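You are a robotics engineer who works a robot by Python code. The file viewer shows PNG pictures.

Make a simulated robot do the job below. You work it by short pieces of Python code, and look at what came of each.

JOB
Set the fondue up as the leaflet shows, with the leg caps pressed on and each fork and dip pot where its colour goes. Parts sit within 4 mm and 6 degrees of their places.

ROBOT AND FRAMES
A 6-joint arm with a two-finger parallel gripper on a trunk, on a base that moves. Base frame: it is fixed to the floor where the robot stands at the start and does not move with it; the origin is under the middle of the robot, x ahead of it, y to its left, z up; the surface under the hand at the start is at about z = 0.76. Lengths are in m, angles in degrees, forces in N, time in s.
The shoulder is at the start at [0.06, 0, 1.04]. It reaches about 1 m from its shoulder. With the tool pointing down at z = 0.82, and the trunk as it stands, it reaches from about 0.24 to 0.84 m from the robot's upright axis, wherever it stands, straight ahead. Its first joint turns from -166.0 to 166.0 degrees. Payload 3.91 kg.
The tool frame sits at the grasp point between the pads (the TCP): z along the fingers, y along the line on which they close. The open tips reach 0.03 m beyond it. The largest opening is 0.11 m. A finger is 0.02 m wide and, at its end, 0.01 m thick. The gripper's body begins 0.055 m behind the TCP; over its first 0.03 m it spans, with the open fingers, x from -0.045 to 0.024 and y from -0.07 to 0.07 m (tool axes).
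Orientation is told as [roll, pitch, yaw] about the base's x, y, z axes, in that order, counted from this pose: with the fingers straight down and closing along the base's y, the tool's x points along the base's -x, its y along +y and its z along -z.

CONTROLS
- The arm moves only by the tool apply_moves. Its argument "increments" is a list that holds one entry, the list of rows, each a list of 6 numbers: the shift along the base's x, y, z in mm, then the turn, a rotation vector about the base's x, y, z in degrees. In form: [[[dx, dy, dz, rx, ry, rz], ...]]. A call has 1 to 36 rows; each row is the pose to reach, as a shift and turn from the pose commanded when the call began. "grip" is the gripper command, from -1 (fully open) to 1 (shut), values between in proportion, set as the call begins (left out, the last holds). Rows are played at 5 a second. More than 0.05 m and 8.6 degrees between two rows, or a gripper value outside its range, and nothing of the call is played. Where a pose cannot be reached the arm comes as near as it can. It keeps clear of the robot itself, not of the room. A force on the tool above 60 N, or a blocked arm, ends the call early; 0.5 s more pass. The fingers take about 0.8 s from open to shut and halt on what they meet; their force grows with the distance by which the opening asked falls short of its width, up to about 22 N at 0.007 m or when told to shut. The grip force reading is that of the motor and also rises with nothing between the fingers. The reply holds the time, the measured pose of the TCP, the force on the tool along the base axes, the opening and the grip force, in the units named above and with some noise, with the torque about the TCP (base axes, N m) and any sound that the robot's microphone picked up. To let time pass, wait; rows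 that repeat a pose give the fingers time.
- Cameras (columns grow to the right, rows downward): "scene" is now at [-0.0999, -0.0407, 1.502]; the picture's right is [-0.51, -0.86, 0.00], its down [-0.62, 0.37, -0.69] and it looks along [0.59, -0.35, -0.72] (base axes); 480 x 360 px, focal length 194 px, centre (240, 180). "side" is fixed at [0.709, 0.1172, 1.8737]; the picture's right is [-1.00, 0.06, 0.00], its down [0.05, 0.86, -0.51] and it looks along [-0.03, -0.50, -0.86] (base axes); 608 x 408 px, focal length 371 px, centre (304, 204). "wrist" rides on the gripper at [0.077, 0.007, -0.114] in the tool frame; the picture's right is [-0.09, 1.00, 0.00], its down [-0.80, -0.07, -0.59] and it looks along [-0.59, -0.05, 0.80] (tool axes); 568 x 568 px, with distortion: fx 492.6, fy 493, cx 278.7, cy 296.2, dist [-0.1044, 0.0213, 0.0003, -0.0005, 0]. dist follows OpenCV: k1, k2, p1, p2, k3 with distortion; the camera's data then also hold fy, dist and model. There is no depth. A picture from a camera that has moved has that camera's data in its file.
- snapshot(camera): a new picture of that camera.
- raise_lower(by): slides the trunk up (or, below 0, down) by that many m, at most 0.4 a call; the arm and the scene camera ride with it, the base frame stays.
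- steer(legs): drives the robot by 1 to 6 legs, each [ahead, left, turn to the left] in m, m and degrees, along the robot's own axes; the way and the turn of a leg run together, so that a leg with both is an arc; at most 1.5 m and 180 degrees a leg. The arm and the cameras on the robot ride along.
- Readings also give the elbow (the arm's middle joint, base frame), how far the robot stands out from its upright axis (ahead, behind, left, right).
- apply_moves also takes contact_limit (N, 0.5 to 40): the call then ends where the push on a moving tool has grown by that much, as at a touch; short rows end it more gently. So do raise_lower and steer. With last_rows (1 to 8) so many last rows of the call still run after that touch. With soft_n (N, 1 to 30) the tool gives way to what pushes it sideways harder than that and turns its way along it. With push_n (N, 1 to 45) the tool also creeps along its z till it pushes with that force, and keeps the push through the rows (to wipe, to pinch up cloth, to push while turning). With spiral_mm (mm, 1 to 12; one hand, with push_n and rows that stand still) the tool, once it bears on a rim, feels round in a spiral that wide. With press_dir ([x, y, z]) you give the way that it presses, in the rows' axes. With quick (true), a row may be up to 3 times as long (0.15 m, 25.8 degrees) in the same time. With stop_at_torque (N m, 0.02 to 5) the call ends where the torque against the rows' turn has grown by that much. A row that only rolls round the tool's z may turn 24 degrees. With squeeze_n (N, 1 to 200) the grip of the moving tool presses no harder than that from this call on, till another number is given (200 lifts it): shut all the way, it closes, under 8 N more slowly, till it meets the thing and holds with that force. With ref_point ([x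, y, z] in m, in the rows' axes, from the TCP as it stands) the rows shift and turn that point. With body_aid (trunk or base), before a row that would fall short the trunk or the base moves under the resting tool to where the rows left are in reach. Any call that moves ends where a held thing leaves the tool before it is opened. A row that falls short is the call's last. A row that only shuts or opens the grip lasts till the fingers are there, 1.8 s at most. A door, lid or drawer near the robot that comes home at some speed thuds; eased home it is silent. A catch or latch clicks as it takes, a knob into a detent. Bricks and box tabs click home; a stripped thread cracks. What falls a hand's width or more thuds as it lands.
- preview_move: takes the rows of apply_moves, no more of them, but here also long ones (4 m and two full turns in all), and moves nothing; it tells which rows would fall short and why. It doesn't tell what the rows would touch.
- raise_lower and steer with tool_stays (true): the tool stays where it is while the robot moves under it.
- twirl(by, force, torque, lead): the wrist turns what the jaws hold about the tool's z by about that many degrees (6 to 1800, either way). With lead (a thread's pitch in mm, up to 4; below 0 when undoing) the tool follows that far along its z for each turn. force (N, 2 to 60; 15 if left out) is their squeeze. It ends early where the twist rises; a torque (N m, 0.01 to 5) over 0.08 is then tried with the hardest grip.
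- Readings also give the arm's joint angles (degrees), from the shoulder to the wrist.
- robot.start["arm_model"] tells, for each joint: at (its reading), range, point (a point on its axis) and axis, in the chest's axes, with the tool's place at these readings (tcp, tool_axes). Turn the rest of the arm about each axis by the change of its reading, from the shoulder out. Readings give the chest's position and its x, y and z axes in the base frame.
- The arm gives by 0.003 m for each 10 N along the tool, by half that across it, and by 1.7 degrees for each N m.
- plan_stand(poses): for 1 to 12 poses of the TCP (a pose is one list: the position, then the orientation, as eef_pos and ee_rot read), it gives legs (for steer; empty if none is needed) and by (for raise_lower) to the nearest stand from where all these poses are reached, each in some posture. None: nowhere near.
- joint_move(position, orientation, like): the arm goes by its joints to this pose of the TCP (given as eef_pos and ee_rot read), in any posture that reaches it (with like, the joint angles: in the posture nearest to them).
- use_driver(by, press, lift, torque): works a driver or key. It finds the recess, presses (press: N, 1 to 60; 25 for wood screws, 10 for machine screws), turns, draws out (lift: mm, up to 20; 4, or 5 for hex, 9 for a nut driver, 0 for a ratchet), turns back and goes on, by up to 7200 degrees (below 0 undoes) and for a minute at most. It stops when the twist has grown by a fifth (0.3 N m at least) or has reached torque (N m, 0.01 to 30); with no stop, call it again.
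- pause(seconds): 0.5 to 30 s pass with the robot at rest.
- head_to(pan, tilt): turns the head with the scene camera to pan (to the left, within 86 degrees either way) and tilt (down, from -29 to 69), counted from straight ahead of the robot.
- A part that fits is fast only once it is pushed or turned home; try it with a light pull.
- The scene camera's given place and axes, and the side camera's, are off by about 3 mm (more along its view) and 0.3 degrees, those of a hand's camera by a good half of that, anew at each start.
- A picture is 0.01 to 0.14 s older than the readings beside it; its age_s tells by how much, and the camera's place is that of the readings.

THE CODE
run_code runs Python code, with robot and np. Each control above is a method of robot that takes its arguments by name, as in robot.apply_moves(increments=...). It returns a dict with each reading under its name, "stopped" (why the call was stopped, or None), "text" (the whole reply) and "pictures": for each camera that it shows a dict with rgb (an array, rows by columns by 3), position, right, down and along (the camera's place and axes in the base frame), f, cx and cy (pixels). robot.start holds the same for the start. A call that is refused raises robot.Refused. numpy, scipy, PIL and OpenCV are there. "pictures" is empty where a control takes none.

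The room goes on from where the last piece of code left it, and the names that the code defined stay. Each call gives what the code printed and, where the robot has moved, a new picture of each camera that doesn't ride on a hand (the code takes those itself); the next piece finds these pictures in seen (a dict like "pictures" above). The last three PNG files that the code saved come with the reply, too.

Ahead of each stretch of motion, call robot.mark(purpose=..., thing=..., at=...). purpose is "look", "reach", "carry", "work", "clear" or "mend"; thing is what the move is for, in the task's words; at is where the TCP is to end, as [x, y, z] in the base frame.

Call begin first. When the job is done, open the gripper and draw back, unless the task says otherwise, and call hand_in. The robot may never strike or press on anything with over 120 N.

Request:
begin()

```text
The code runs in /workdir/runs/start0.
time_s: 0.0
eef_pos: [0.5038, 0.071, 1.1268]
ee_rot: [0.0, 0.0, 0.0]
ft_force: [0.8, 0.7, -0.6]
moment: [-0.01, -0.02, 0.0]
width: 0.1099
grasp_force: 0.0
joint angles: [-17.4, 20.4, 0.0, 82.4, 0.0, 77.2, 17.4]
elbow: [0.16, 0.0296, 1.4582]
trunk travel left (down, up): [-0.455, 0.085]
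robot x, y, heading: [0.0007, -0.0005, 0.0]
stands out: [0.549, 0.28, 0.28, 0.28]
chest position: [0.0003, 0.0005, 1.0399]
chest axes: [[1.0, 0.0, -0.0008], [0.0, 1.0, -0.0003], [0.0008, 0.0003, 1.0]]
head pan, tilt: [-30.8, 46.3]
at 0 s; pictures: scene, side
```

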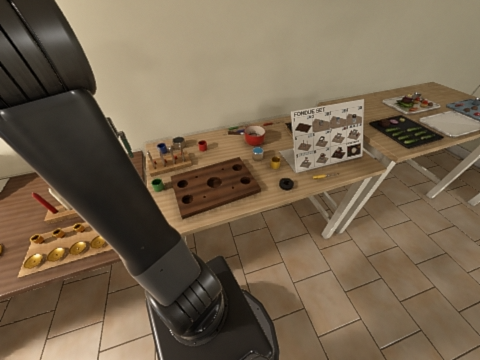

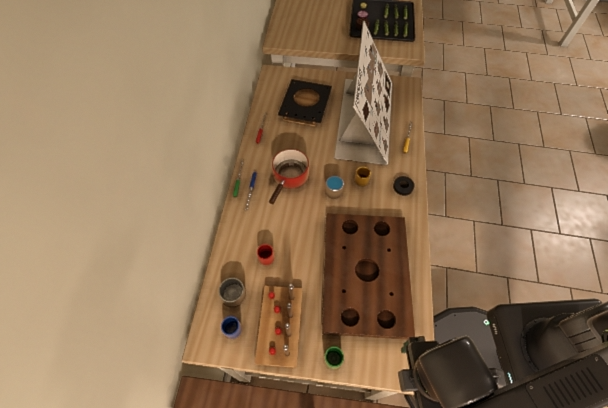

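```python
from PIL import Image
import cv2, json
print({k:(v if k!='pictures' else list(v)) for k,v in robot.start.items()})
def save(p,name,box=None,s=1):
    im=Image.fromarray(p['rgb'] if isinstance(p,dict) else p)
    if box: im=im.crop(box)
    im=im.resize((int(im.width*s),int(im.height*s)),Image.LANCZOS)
    im.save(name)
S0=robot.snapshot(camera='scene')['pictures']['scene']
D0=robot.snapshot(camera='side')['pictures']['side']
W0=robot.snapshot(camera='wrist')['pictures']['wrist']
for p in (S0,D0,W0): print({k:v for k,v in p.items() if k!='rgb'})
save(S0,'s.png',(130,80,390,240),5)
save(D0,'d.png',(180,0,460,408),3)
save(W0,'w.png',None,1.5)
```

```text
{'stopped': None, 'text': 'time_s: 0.0\neef_pos: [0.5038, 0.071, 1.1268]\nee_rot: [0.0, 0.0, 0.0]\nft_force: [0.8, 0.7, -0.6]\nmoment: [-0.01, -0.02, 0.0]\nwidth: 0.1099\ngrasp_force: 0.0\njoint angles: [-17.4, 20.4, 0.0, 82.4, 0.0, 77.2, 17.4]\nelbow: [0.16, 0.0296, 1.4582]\ntrunk travel left (down, up): [-0.455, 0.085]\nrobot x, y, heading: [0.0007, -0.0005, 0.0]\nstands out: [0.549, 0.28, 0.28, 0.28]\nchest position: [0.0003, 0.0005, 1.0399]\nchest axes: [[1.0, 0.0, -0.0008], [0.0, 1.0, -0.0003], [0.0008, 0.0003, 1.0]]\nhead pan, tilt: [-30.8, 46.3]', 'time_s': 0.0, 'eef_pos': [0.5038, 0.071, 1.1268], 'ee_rot': [0.0, 0.0, 0.0], 'ft_force': [0.8, 0.7, -0.6], 'moment': [-0.01, -0.02, 0.0], 'width': 0.1099, 'grasp_force': 0.0, 'joint angles': [-17.4, 20.4, 0.0, 82.4, 0.0, 77.2, 17.4], 'elbow': [0.16, 0.0296, 1.4582], 'trunk travel left (down, up)': [-0.455, 0.085], 'robot x, y, heading': [0.0007, -0.0005, 0.0], 'stands out': [0.549, 0.28, 0.28, 0.28], 'chest position': [0.0003, 0.0005, 1.0399], 'chest axes': [[1.0, 0.0, -0.0008], [0.0, 1.0, -0.0003], [0.0008, 0.0003, 1.0]], 'head pan, tilt': [-30.8, 46.3], 'pictures':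 ['scene', 'wrist', 'side'], 'arm_model': {'at': [-17.4, 20.41, 0.0, 82.36, -0.01, 77.22, 17.4], 'range': [[-164.0, 164.0], [-84.0, 118.0], [0.0, 0.0], [2.0, 152.0], [-164.0, 164.0], [-115.0, 115.0], [-172.0, 172.0]], 'point': [[0.0594, -0.0002, -0.1798], [0.0592, -0.0003, 0.0002], [0.1021, 0.0131, 0.1211], [0.1573, 0.0304, 0.4207], [0.254, 0.0607, 0.3465], [0.5013, 0.07, 0.2926], [0.5014, 0.07, 0.2226]], 'axis': [[0.0008, 0.0003, -1.0], [-0.299, 0.9542, 0.0001], [0.0, 0.0, 0.0], [-0.299, 0.9542, 0.0001], [0.9308, 0.2917, -0.2203], [-0.2991, 0.9542, 0.0], [0.0008, 0.0002, -1.0]], 'slides': [False, False, False, False, False, False, False], 'tcp': [0.5015, 0.0701, 0.0876], 'tool_axes': [[-1.0, -0.0001, -0.0008], [-0.0001, 1.0, 0.0002], [0.0008, 0.0002, -1.0]]}}
{'position': array([-0.0999, -0.0407,  1.502 ]), 'right': array([-5.115e-01, -8.593e-01,  6.000e-04]), 'down': array([-0.6216,  0.3695, -0.6907]), 'along': array([ 0.5932, -0.3537, -0.7232]), 'f': 193.6, 'cx': 240.0, 'cy': 180.0, 'age_s': 0.015}
{'position': array([0.709 , 0.1172, 1.8737]), 'right': array([-0.9982,  0.0606,  0.    ]), 'down': array([ 0.0523,  0.8613, -0.5054]), 'along': array([-0.0306, -0.5045, -0.8629]), 'f': 371.1, 'cx': 304.0, 'cy': 204.0, 'age_s': 0.032}
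{'position': array([0.426 , 0.0763, 1.2397]), 'right': array([ 8.840e-02,  9.961e-01, -8.000e-04]), 'down': array([ 0.8007, -0.0706,  0.5948]), 'along': array([ 0.5925, -0.0533, -0.8038]), 'f': 492.6, 'cx': 278.7, 'cy': 296.2, 'fy': 493.0, 'dist': array([-0.1044,  0.0213,  0.0003, -0.0005,  0.    ]), 'model': 'radial', 'age_s': 0.042}
at 0 s; pictures: s.png, d.png, w.png
```

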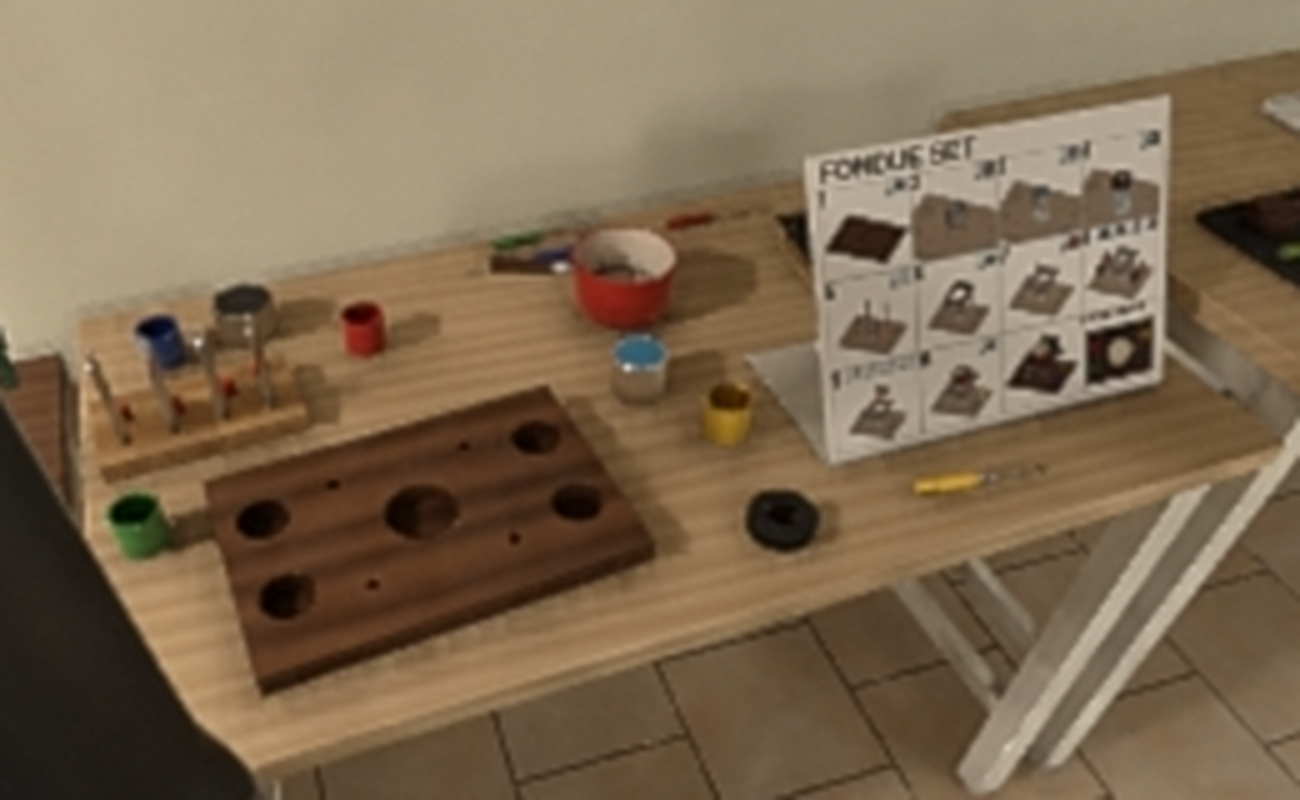

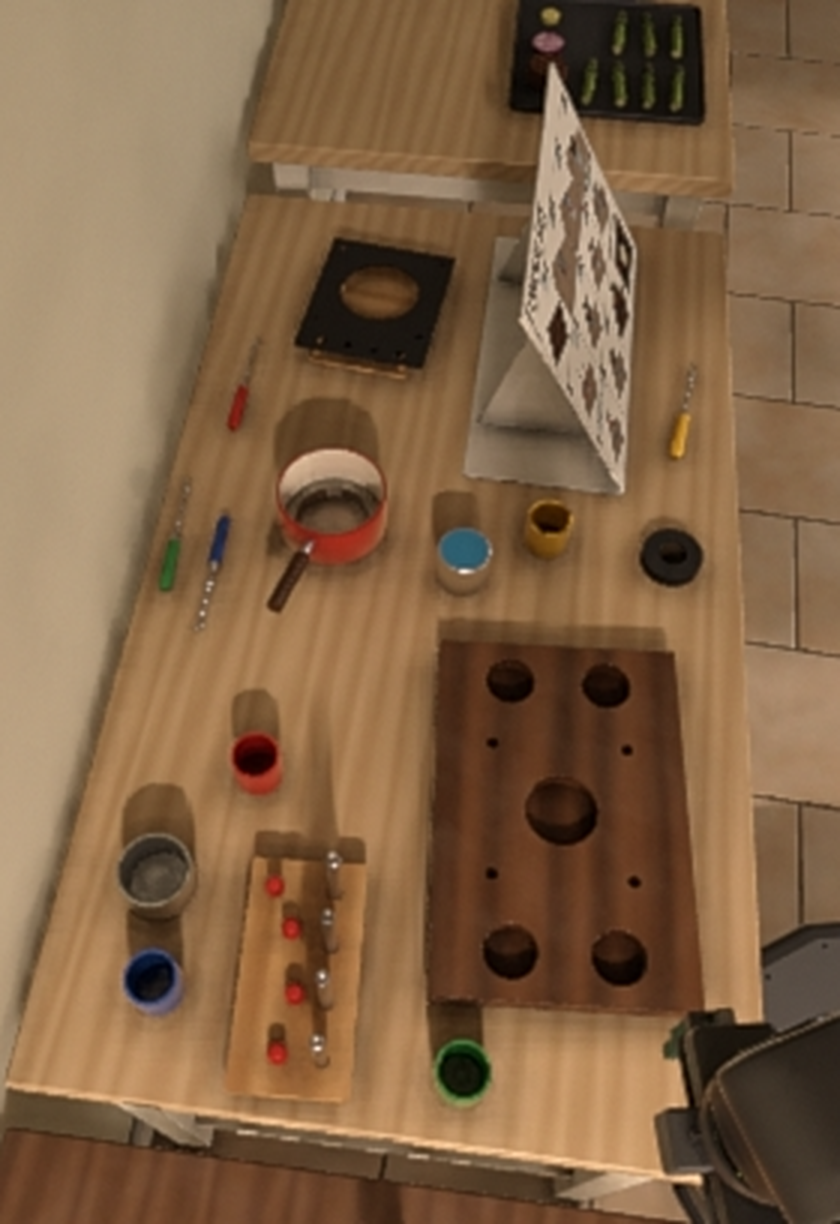

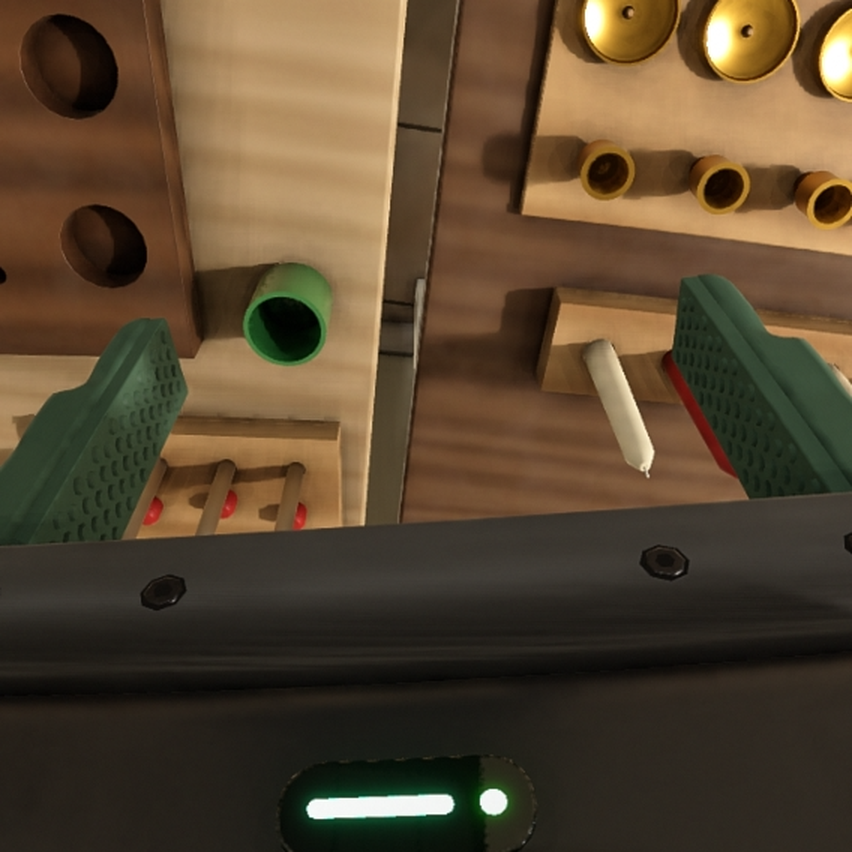

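```python
def avg(cam,n=10):
    ps=[robot.snapshot(camera=cam)['pictures'][cam] for _ in range(n)]
    p=dict(ps[-1]); p['rgb']=np.clip(np.mean([q['rgb'].astype(float) for q in ps],0)+.5,0,255).astype(np.uint8)
    for k in ('position','right','down','along'): p[k]=np.mean([q[k] for q in ps],0)
    return p
def Rcam(p):
    R=np.stack([p['right'],p['down'],p['along']],1); U,_,V=np.linalg.svd(R); return U@V
def Kof(p): return np.array([[p['f'],0,p['cx']],[0,p.get('fy',p['f']),p['cy']],[0,0,1.]])
def ray(p,u,v):
    if 'dist' in p:
        x,y=cv2.undistortPoints(np.array([[[u,v]]],float),Kof(p),np.array(p['dist'])).ravel()
    else: x,y=(u-p['cx'])/p['f'],(v-p['cy'])/p['f']
    d=Rcam(p)@np.array([x,y,1]); return np.array(p['position']),d/np.linalg.norm(d)
def atz(p,u,v,z):
    o,d=ray(p,u,v); return o+d*(z-o[2])/d[2]
def proj(p,X):
    X=np.atleast_2d(np.array(X,float)); c=(X-p['position'])@Rcam(p)
    uv,_=cv2.projectPoints(c,np.zeros(3),np.zeros(3),Kof(p),np.array(p.get('dist',np.zeros(5)),float))
    return uv.reshape(-1,2)
def tri(*obs):
    A=np.zeros((3,3));b=np.zeros(3);rs=[]
    for p,u,v in obs:
        o,d=ray(p,u,v);M=np.eye(3)-np.outer(d,d);A+=M;b+=M@o;rs.append((o,M))
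    X=np.linalg.solve(A,b);return X,[round(np.linalg.norm(M@(X-o))*1000,1) for o,M in rs]
np.set_printoptions(precision=4,suppress=True,linewidth=150)
S0=avg('scene',16);D0=avg('side',16);W0=avg('wrist',4)
sp=lambda x,y:(S0,130+x/5,80+y/5)
dp=lambda x,y:(D0,180+x/3,y/3)
for n,a,b in [('lf TL',(806,157),(521,320)),('lf TR',(1170,96),(552,63)),('lf BL',(832,462),(623,492)),('lf BR',(1163,385),(637,250)),
 ('board c1',(549,386),(440,641)),('board c2',(655,545),(675,653)),('board c4',(205,482),(429,998)),('mid hole',(421,511),(561,810)),
 ('fuel top',(640,352),(465,550)),('green',(134,511),(463,1072)),('red',(361,314),(256,754)),('blue',(157,329),(153,979)),('yellow',(729,397),(550,517)),
 ('burner',(242,300),(156,870)),('pot',(624,255),(332,490)),('lid',(783,512),(673,551)),('yfork',(916,488),(676,458)),('table c',(80,315),(8,1084))]:
    print(n,*tri(sp(*a),dp(*b)))
save(S0,'s.png',(285,92,370,178),12)
save(D0,'d.png',(215,60,430,230),6)
save(D0,'d2.png',(200,200,430,390),6)
```

```text
lf TL [ 0.5122 -0.6813  1.0692] [np.float64(2.1), np.float64(2.1)]
lf TR [ 0.4224 -1.0916  1.0688] [np.float64(1.7), np.float64(1.7)]
lf BL [ 0.3649 -0.6523  0.811 ] [np.float64(1.9), np.float64(1.9)]
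lf BR [ 0.2725 -1.0613  0.8063] [np.float64(1.2), np.float64(1.2)]
board c1 [ 0.6011 -0.4559  0.8269] [np.float64(1.4), np.float64(1.4)]
board c2 [ 0.3532 -0.4233  0.8295] [np.float64(0.0), np.float64(0.0)]
board c4 [ 0.6452 -0.0896  0.8286] [np.float64(2.6), np.float64(2.6)]
mid hole [ 0.5003 -0.2561  0.8313] [np.float64(0.2), np.float64(0.2)]
fuel top [ 0.5667 -0.5495  0.859 ] [np.float64(1.1), np.float64(1.1)]
green [ 0.6223 -0.0217  0.8464] [np.float64(1.2), np.float64(1.2)]
red [ 0.7974 -0.3248  0.8501] [np.float64(0.5), np.float64(0.5)]
blue [ 0.8916 -0.1159  0.8469] [np.float64(1.2), np.float64(1.2)]
yellow [ 0.4659 -0.5928  0.8509] [np.float64(0.8), np.float64(0.8)]
burner [ 0.8921 -0.215   0.8502] [np.float64(1.5), np.float64(1.5)]
pot [ 0.7084 -0.6233  0.879 ] [np.float64(0.1), np.float64(0.1)]
lid [ 0.328  -0.5551  0.8249] [np.float64(0.1), np.float64(0.1)]
yfork [ 0.2929 -0.6973  0.8127] [np.float64(1.8), np.float64(1.8)]
table c [ 1.024  -0.0446  0.8088] [np.float64(4.5), np.float64(4.5)]
at 0 s; pictures: s.png, d.png, d2.png
```

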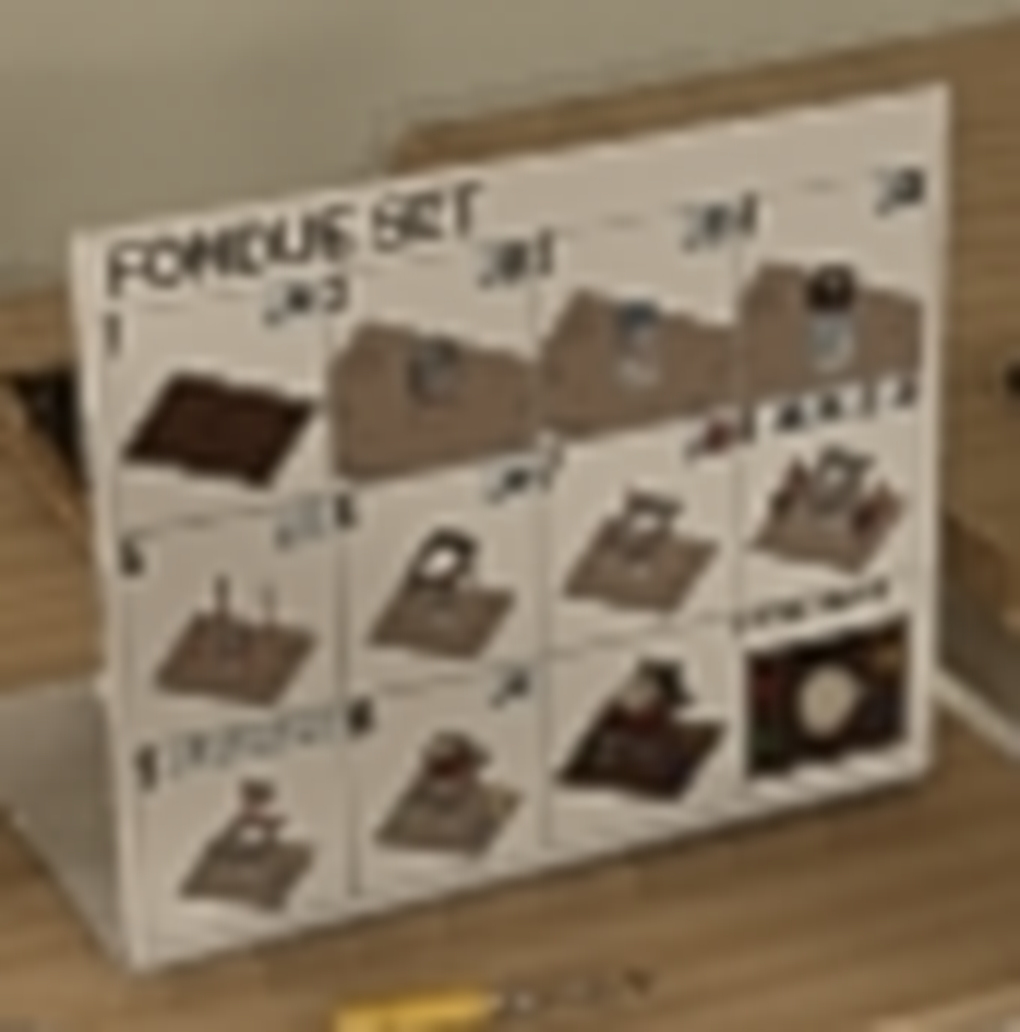

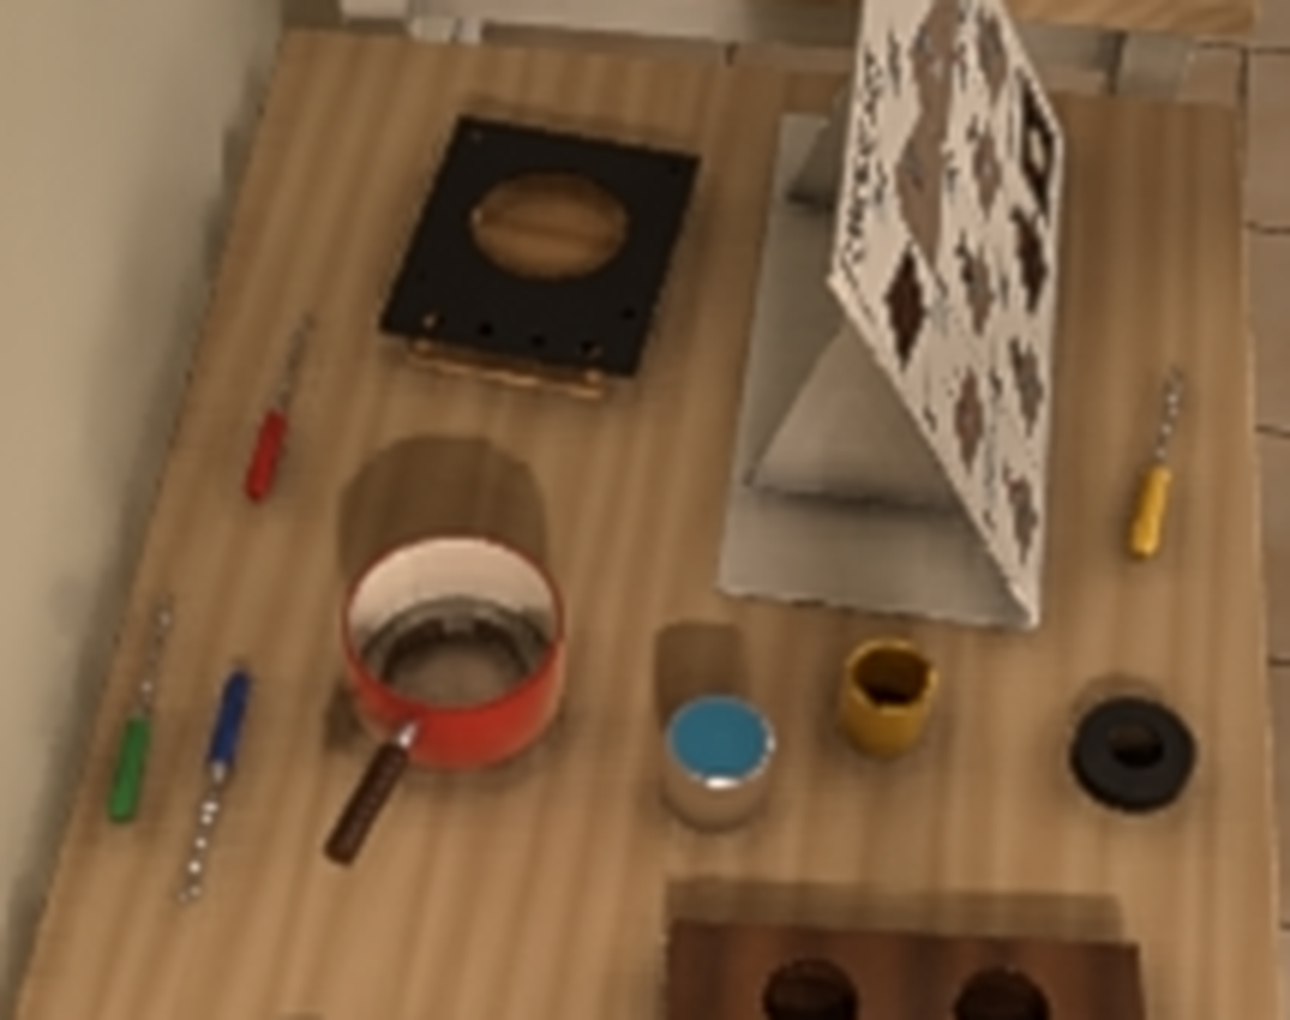

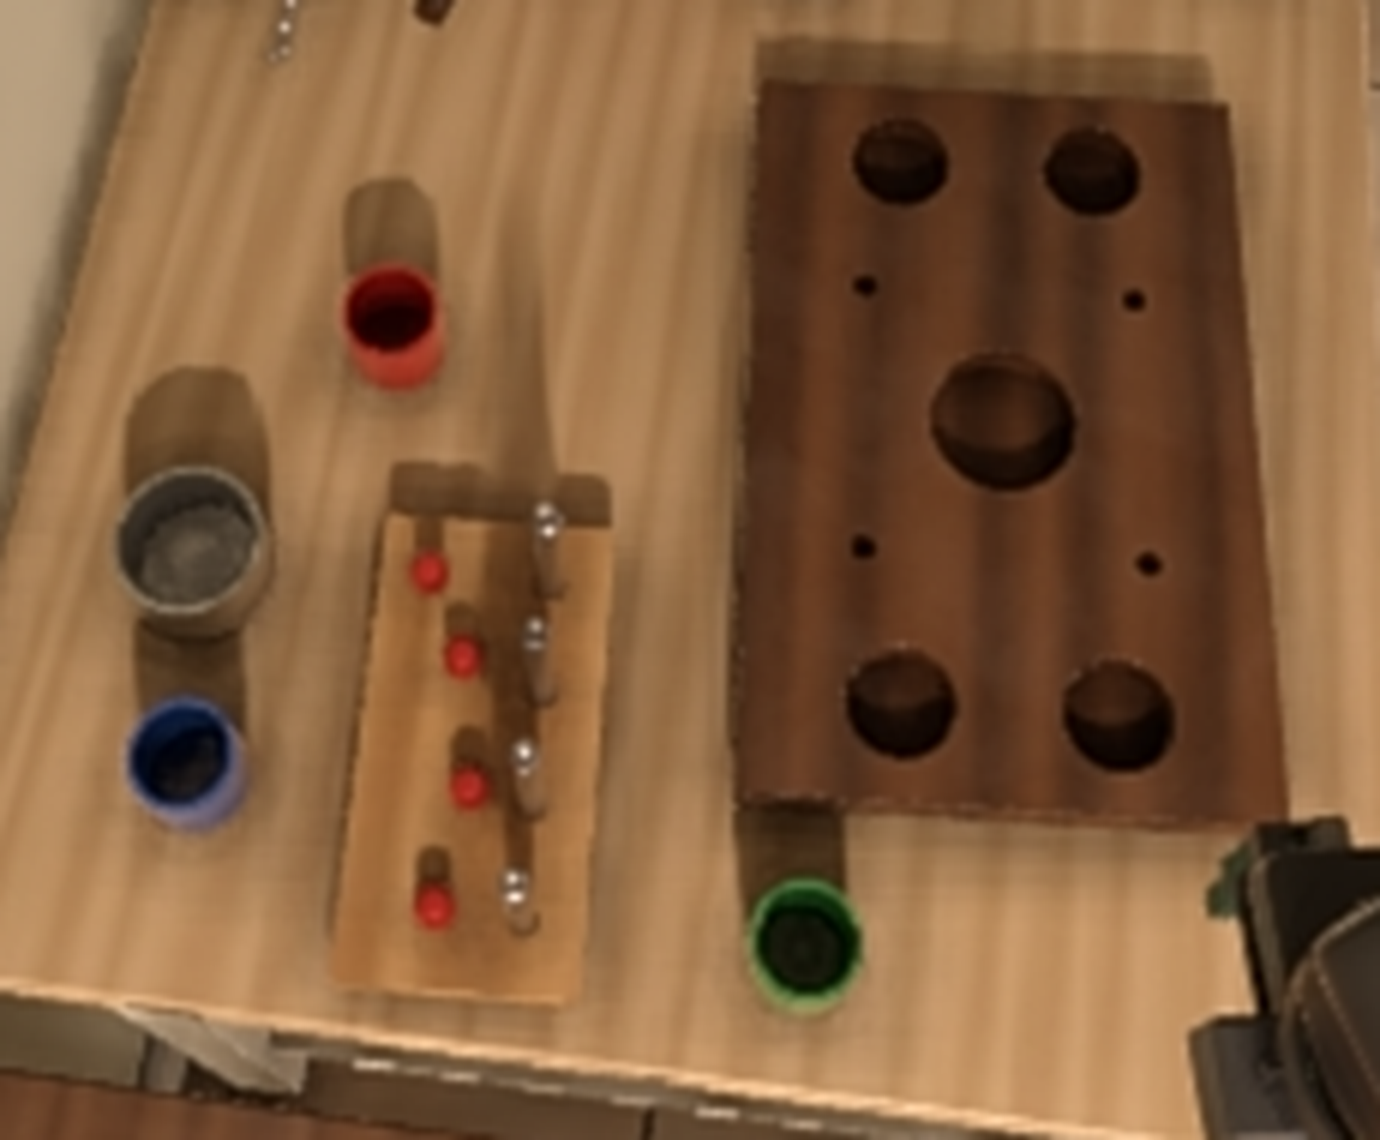

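```python
zt=0.806
for n,a in [('edge1',(760,1000)),('edge2',(725,232)),('edge3',(745,640)),('back1',(8,1084)),('back2',(245,196)),('left',(690,1170))]:
    print(n,atz(*dp(*a),zt))
d6=lambda x,y:(D0,215+x/6,60+y/6)
for n,a,z in [('ring c',(548,225),0.83),('r1',(463,117),.83),('r2',(700,157),.83),('r3',(635,376),.83),('r4',(380,328),.83),('red f butt',(256,498),.812),('red tip',(312,315),.812),
  ('green butt',(121,820),.812),('green tip',(168,600),.812),('blue butt',(242,672),.812),('blue tip',(186,902),.812),('yel butt',(1144,557),.812),('yel tip',(1179,368),.812),('stand1',(720,590),.81),('stand2',(782,115),.81)]:
    print(n,atz(*d6(*a),z))
save(D0,'d.png',(380,230,608,408),5)
save(S0,'s.png',None,2.5)
```

```text
edge1 [ 0.3388 -0.071   0.806 ]
edge2 [ 0.1446 -1.0879  0.806 ]
edge3 [ 0.2655 -0.4468  0.806 ]
back1 [ 1.0241 -0.0405  0.806 ]
back2 [ 0.8099 -1.2027  0.806 ]
left [0.4321 0.0641 0.806 ]
ring c [ 0.6335 -0.9751  0.83  ]
r1 [ 0.6844 -1.0801  0.83  ]
r2 [ 0.5283 -1.0321  0.83  ]
r3 [ 0.5878 -0.841   0.83  ]
r4 [ 0.7454 -0.891   0.83  ]
red f butt [ 0.8253 -0.7727  0.812 ]
red tip [ 0.7896 -0.9224  0.812 ]
green butt [ 0.9001 -0.546   0.812 ]
green tip [ 0.8773 -0.698   0.812 ]
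blue butt [ 0.8331 -0.6431  0.812 ]
blue tip [ 0.8628 -0.491   0.812 ]
yel butt [ 0.2924 -0.6948  0.812 ]
yel tip [ 0.24   -0.8433  0.812 ]
stand1 [ 0.549  -0.6871  0.81  ]
stand2 [ 0.4643 -1.0917  0.81  ]
at 0 s; pictures: d.png, s.png
```

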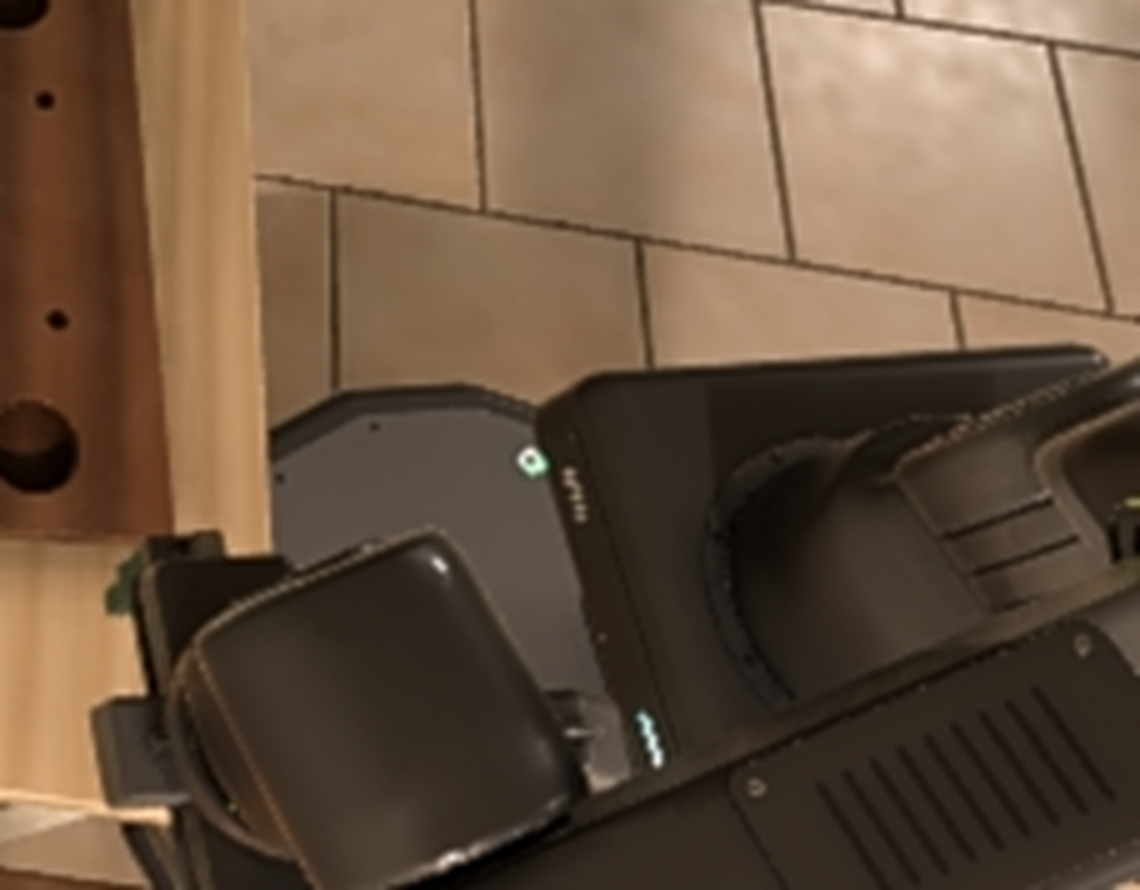

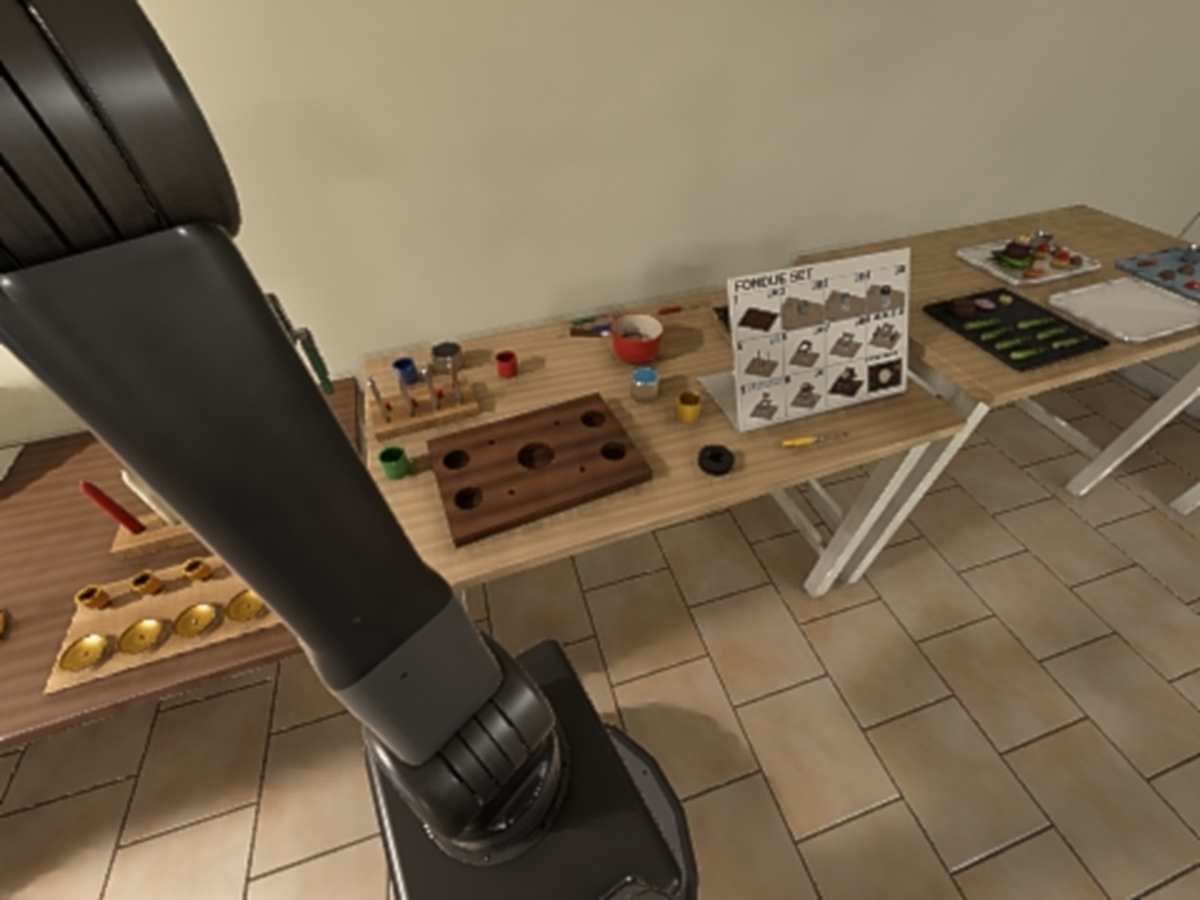

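```python
print(tri((S0,555/2.5,642/2.5),(D0,380+560/5,230+390/5)))
print(tri((S0,555/2.5,642/2.5),(D0,380+538/5,230+408/5)))
poses=[[0.892,-0.215,0.84,0,0,0],[0.89,-0.116,0.84,0,0,0],[0.897,-0.57,0.835,0,0,0],[0.82,-0.8,.835,0,0,0],[0.63,-0.975,0.84,0,0,0],[0.285,-0.72,0.835,0,0,0],[0.328,-0.555,.835,0,0,0],[0.622,-0.022,.84,0,0,0],[0.5,-0.256,0.95,0,0,0],[0.43,-0.37,0.86,0,0,0]]
print(robot.plan_stand(poses=poses))
```

```text
(array([ 0.1662, -0.1256,  0.8284]), [np.float64(1.0), np.float64(1.0)])
(array([ 0.1727, -0.1243,  0.8105]), [np.float64(4.6), np.float64(4.6)])
{'stopped': None, 'text': 'legs: [[0.3, -0.375, 0.0], [0.0, 0.0, -30.0]]\nby: -0.2', 'legs': [[0.3, -0.375, 0.0], [0.0, 0.0, -30.0]], 'by': -0.2, 'pictures': {}}
at 0 s; pictures: scene, side
```

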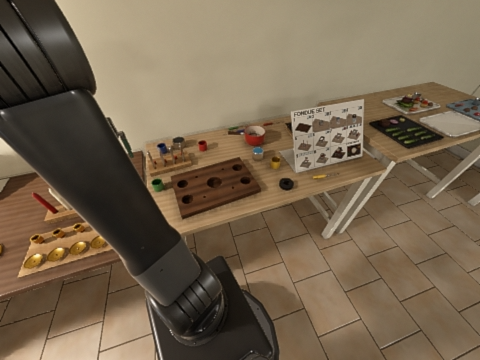

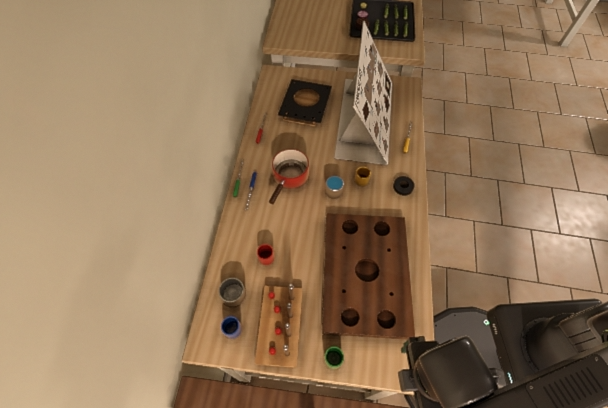

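```python
from scipy.spatial.transform import Rotation as Rot, Slerp
from scipy.optimize import least_squares
R0=np.diag([-1.,1,-1])
def Rof(rpy): return Rot.from_euler('xyz',rpy,degrees=True).as_matrix()@R0
def rpyof(R): return Rot.from_matrix(R@R0.T).as_euler('xyz',degrees=True)
def Rz(a): return Rot.from_euler('z',a,degrees=True).as_matrix()
def Rv(v): return Rot.from_rotvec(np.array(v,float),degrees=True).as_matrix()
A=lambda *a:np.array(a,float)
AM=robot.start['arm_model']
def fk(q,base):
    # base: (chest position, chest axes as columns)
    R=np.eye(3);t=np.zeros(3);pts=[]
    for i in range(7):
        p=np.array(AM['point'][i]);pts.append(R@p+t)
        ax=np.array(AM['axis'][i])
        if np.linalg.norm(ax)<.5: continue
        Ri=Rv(ax/np.linalg.norm(ax)*(q[i]-AM['at'][i]))
        t=R@(p-Ri@p)+t;R=R@Ri
    c,Rc=base
    return c+Rc@(R@np.array(AM['tcp'])+t),Rc@R@np.array(AM['tool_axes']).T,np.array([c+Rc@p for p in pts])
IDX=[0,1,3,4,5,6]
def ik(p,R,base,q0):
    lo=np.array(AM['range'])[IDX,0];hi=np.array(AM['range'])[IDX,1]
    def f(x):
        q=np.zeros(7);q[IDX]=x;P,RR,_=fk(q,base)
        return np.r_[(P-p)*1000,Rot.from_matrix(RR@R.T).as_rotvec(degrees=True)*3]
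    s=least_squares(f,np.clip(np.array(q0)[IDX],lo+.01,hi-.01),bounds=(lo,hi))
    q=np.zeros(7);q[IDX]=s.x;return q,np.linalg.norm(s.fun)
TH=-10.8
def T2B(u,v): return (Rz(TH)@A(u,v,0))[:2]
def B2T(p): return (Rz(-TH)@A(p[0],p[1],0))[:2]
def stand(u,v,z=1.04,h=TH): return (np.r_[T2B(u,v),z],Rz(h))
# hand camera in the tool frame
Rt=Rof(robot.start['ee_rot']);CAMP=Rt.T@(W0['position']-A(*robot.start['eef_pos']));CAMR=Rt.T@Rcam(W0)
print(CAMP,CAMR)
def vcam(p,R):
    c=dict(W0);c['position']=p+R@CAMP;M=R@CAMR;c['right'],c['down'],c['along']=M.T;return c
LF=np.array([[0.5122,-0.6813,1.0692],[0.4224,-1.0916,1.0688],[0.2725,-1.0613,0.8085],[0.3649,-0.6523,0.8085]])
Lc=LF.mean(0)
for dist,el,pit in [(0.45,40,-26),(0.42,40,-26),(0.42,35,-32)]:
    n=A(-np.cos(np.radians(el))*0.976,np.cos(np.radians(el))*0.215,np.sin(np.radians(el)))
    R=Rof([0,pit,-12.4]);p=Lc+dist*n-R@CAMP
    print(p,proj(vcam(p,R),LF).round().tolist(),ik(p,R,stand(.135,-.22),[80,20,0,80,0,70,-70]))
print(atz(S0,815/2.5,595/2.5,0),B2T(atz(S0,815/2.5,595/2.5,0)))
```

```text
[ 0.0778  0.0053 -0.1129] [[-0.0884 -0.8007 -0.5925]
 [ 0.9961 -0.0706 -0.0533]
 [ 0.0008 -0.5949  0.8038]]
[ 0.172  -0.8283  1.1606] [[541.0, 337.0], [88.0, 367.0], [61.0, 48.0], [512.0, 8.0]] (array([ 79.8358,  33.7793,   0.    ,  56.5799,  25.4869,  84.5293, -79.5552]), np.float64(5.052281158386354e-13))
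[ 0.1945 -0.8333  1.1414] [[557.0, 348.0], [74.0, 379.0], [45.0, 39.0], [527.0, -4.0]] (array([ 77.5376,  34.7798,   0.    ,  58.1195,  25.4298,  81.2483, -78.5653]), np.float64(5.073787224613731e-13))
[ 0.1789 -0.8298  1.1251] [[548.0, 336.0], [80.0, 367.0], [35.0, 23.0], [535.0, -23.0]] (array([ 81.3867,  35.1968,   0.    ,  60.7243,  31.9731,  79.5535, -84.4625]), np.float64(7.2147272188789e-13))
[ 0.1905 -1.0498  0.    ] [ 0.3839 -0.9955]
at 0 s; pictures: none, as the robot has not moved
```

```python
LOG=[]
def state(n=6):
    rs=[robot.snapshot(camera='wrist') for _ in range(n)]
    if 'eef_pos' not in rs[-1]: rs=[LAST]
    return rs
r=robot.snapshot(camera='wrist');print(r.keys())
LAST=robot.start
def note(r,show=True):
    global LAST
    LAST=r;LOG.append({k:v for k,v in r.items() if k!='pictures'})
    if show:
        print('t',r['time_s'],'p',r['eef_pos'],'rot',r['ee_rot'],'F',r['ft_force'],'M',r['moment'],'w',r['width'],'gf',r['grasp_force'],'stop',r['stopped'])
        std=('time_s','eef_pos','ee_rot','ft_force','moment','width','grasp_force','joint angles','elbow','trunk travel','robot x','stands out','chest','head pan')
        ex=[l for l in r['text'].split('\n') if not l.startswith(std)]
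        if ex: print('   ',ex)
    return r
def cur(): return A(*LAST['eef_pos']),Rof(LAST['ee_rot'])
def curbase(): return A(*LAST['chest position']),np.array(LAST['chest axes']).T
def path(wps,start=None,v=44.,w=7.8,blend=0.06,ease=True,endv=0.25):
    # wps: list of (p,R[,blend]); returns sampled poses (5 Hz)
    p0,R_0=start or cur()
    P=[p0]+[np.array(x[0],float) for x in wps];Rs=[R_0]+[x[1] for x in wps]
    B=[0]+[(x[2] if len(x)>2 else blend) for x in wps]
    L=[max(np.linalg.norm(P[i+1]-P[i]),Rot.from_matrix(Rs[i+1]@Rs[i].T).magnitude()*180/np.pi/w*v/1000,1e-6) for i in range(len(wps))]
    S=np.r_[0,np.cumsum(L)];sl=Slerp(S,Rot.from_matrix(np.array(Rs)));P=np.array(P)
    lin=lambda s:np.array([np.interp(s,S,P[:,k]) for k in range(3)])
    def at(s):
        s=min(max(s,0),S[-1])
        for i in range(1,len(P)-1):
            b1=min(B[i],L[i-1]*(.5 if i>1 else 1)*.999);b2=min(B[i],L[i]*(.5 if i<len(P)-2 else 1)*.999);b=min(b1,b2)
            if b>0 and abs(s-S[i])<b:
                t=(s-S[i]+b)/(2*b)
                p=(1-t)**2*lin(S[i]-b)+2*t*(1-t)*P[i]+t*t*lin(S[i]+b)
                ra,rb,rc=sl(S[i]-b),sl(S[i]),sl(S[i]+b)
                m=lambda x,y:Rot.from_rotvec((y*x.inv()).as_rotvec()*t)*x
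                return p,m(m(ra,rb),m(rb,rc)).as_matrix()
        return lin(s),sl(s).as_matrix()
    tot=S[-1]*1000
    for n in range(1,400):
        k=np.arange(n)
        prof=np.minimum(1,np.minimum(0.4+0.3*k,endv+0.25*(n-1-k))) if ease else np.ones(n)
        if prof.sum()*v>=tot: break
    s=np.cumsum(prof)/prof.sum()*S[-1]
    return [at(x) for x in s]
def rows_of(poses,start=None):
    p0,R_0=start or cur()
    return [[float(x) for x in np.r_[(p-p0)*1000,Rot.from_matrix(R@R_0.T).as_rotvec(degrees=True)]] for p,R in poses]
def gw(w): return float(np.clip(1-2*w/0.11,-1,1))
def go(wps,width=None,hold=0,v=44.,w=7.8,blend=0.06,ease=True,endv=.25,show=True,**kw):
    ps=path(wps,v=v,w=w,blend=blend,ease=ease,endv=endv);ps+=[ps[-1]]*hold
    if width is not None: kw['grip']=gw(width)
    st=cur()
    while ps:
        n=len(ps) if len(ps)<=36 else min(36,(len(ps)+1)//2)
        r=note(robot.apply_moves(increments=[rows_of(ps[:n],st)],**kw),show)
        if r['stopped']: break
        st=ps[n-1];ps=ps[n:]
    return r
def prev(wps,**k):
    ps=path(wps,**k);n=len(ps);ps=ps if n<=36 else [ps[int(i)] for i in np.linspace(0,n-1,36)]
    print(n,'rows:',robot.preview_move(increments=[rows_of(ps)])['text'])
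def drive(xy,h,**kw):
    x,y,h0=LAST['robot x, y, heading'];d=(Rz(-h0)@A(xy[0]-x,xy[1]-y,0))[:2];t=np.radians(h-h0)
    if abs(t)>1e-4:
        V=np.array([[np.sin(t),np.cos(t)-1],[1-np.cos(t),np.sin(t)]])/t;d=np.linalg.solve(V,d)
    r=note(robot.steer(legs=[[float(d[0]),float(d[1]),float(h-h0)]],**kw));print(r['robot x, y, heading']);return r
def mark(purpose,thing,at): robot.mark(purpose=purpose,thing=thing,at=[float(x) for x in at])
pL=A(0.178,-0.832,1.160);RL=Rof([0,-26,-12.4])
mark('look','leaflet',pL)
drive(T2B(.135,-.22),TH)
prev([(A(0.36,-0.62,1.2),Rof([0,-14,-22])),(pL,RL)],blend=.2)
```

```text
dict_keys(['stopped', 'text', 'taken', 'pictures'])
t 2.2 p [0.5985, -0.2673, 1.1258] rot [0.0, 0.2, -10.9] F [0.0, 0.4, 0.1] M [-0.03, 0.0, 0.02] w 0.1099 gf 0.1 stop None
[0.0898, -0.2405, -10.9]
19 rows: every row is in reach
at 2 s; pictures: scene, side
```

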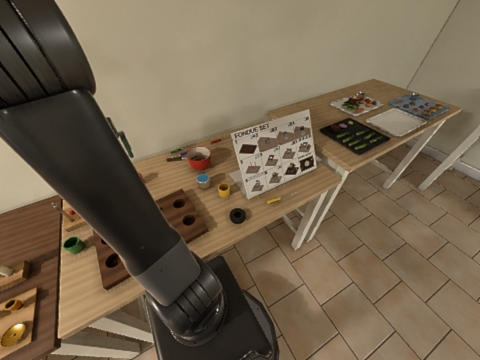

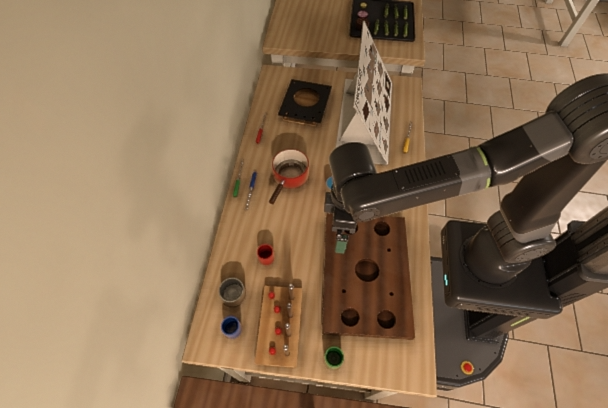

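```python
PICS={}
def wpic(name,n=4,s=1.5,rot=True):
    p=avg('wrist',n);p['tcp']=cur();PICS[name]=p
    save(p,name+'.png',None,s);return p
wpic('w1');S1=avg('scene',8)
mark('look','leaflet',pL)
go([(pL,RL)])
p=wpic('w2',10)
Image.fromarray(p['rgb'][:400]).rotate(180).resize((568*3,1200),Image.LANCZOS).save('w2.png')
```

```text
t 7.0 p [0.1771, -0.8333, 1.1614] rot [0.0, -26.0, -12.5] F [-0.2, 0.4, 0.2] M [0.0, -0.04, 0.0] w 0.1099 gf 0.1 stop None
    ["joints allow a turn about the tool's z of: [250.0, -90.0]"]
at 7 s; pictures: scene, side, w1.png, w2.png
```

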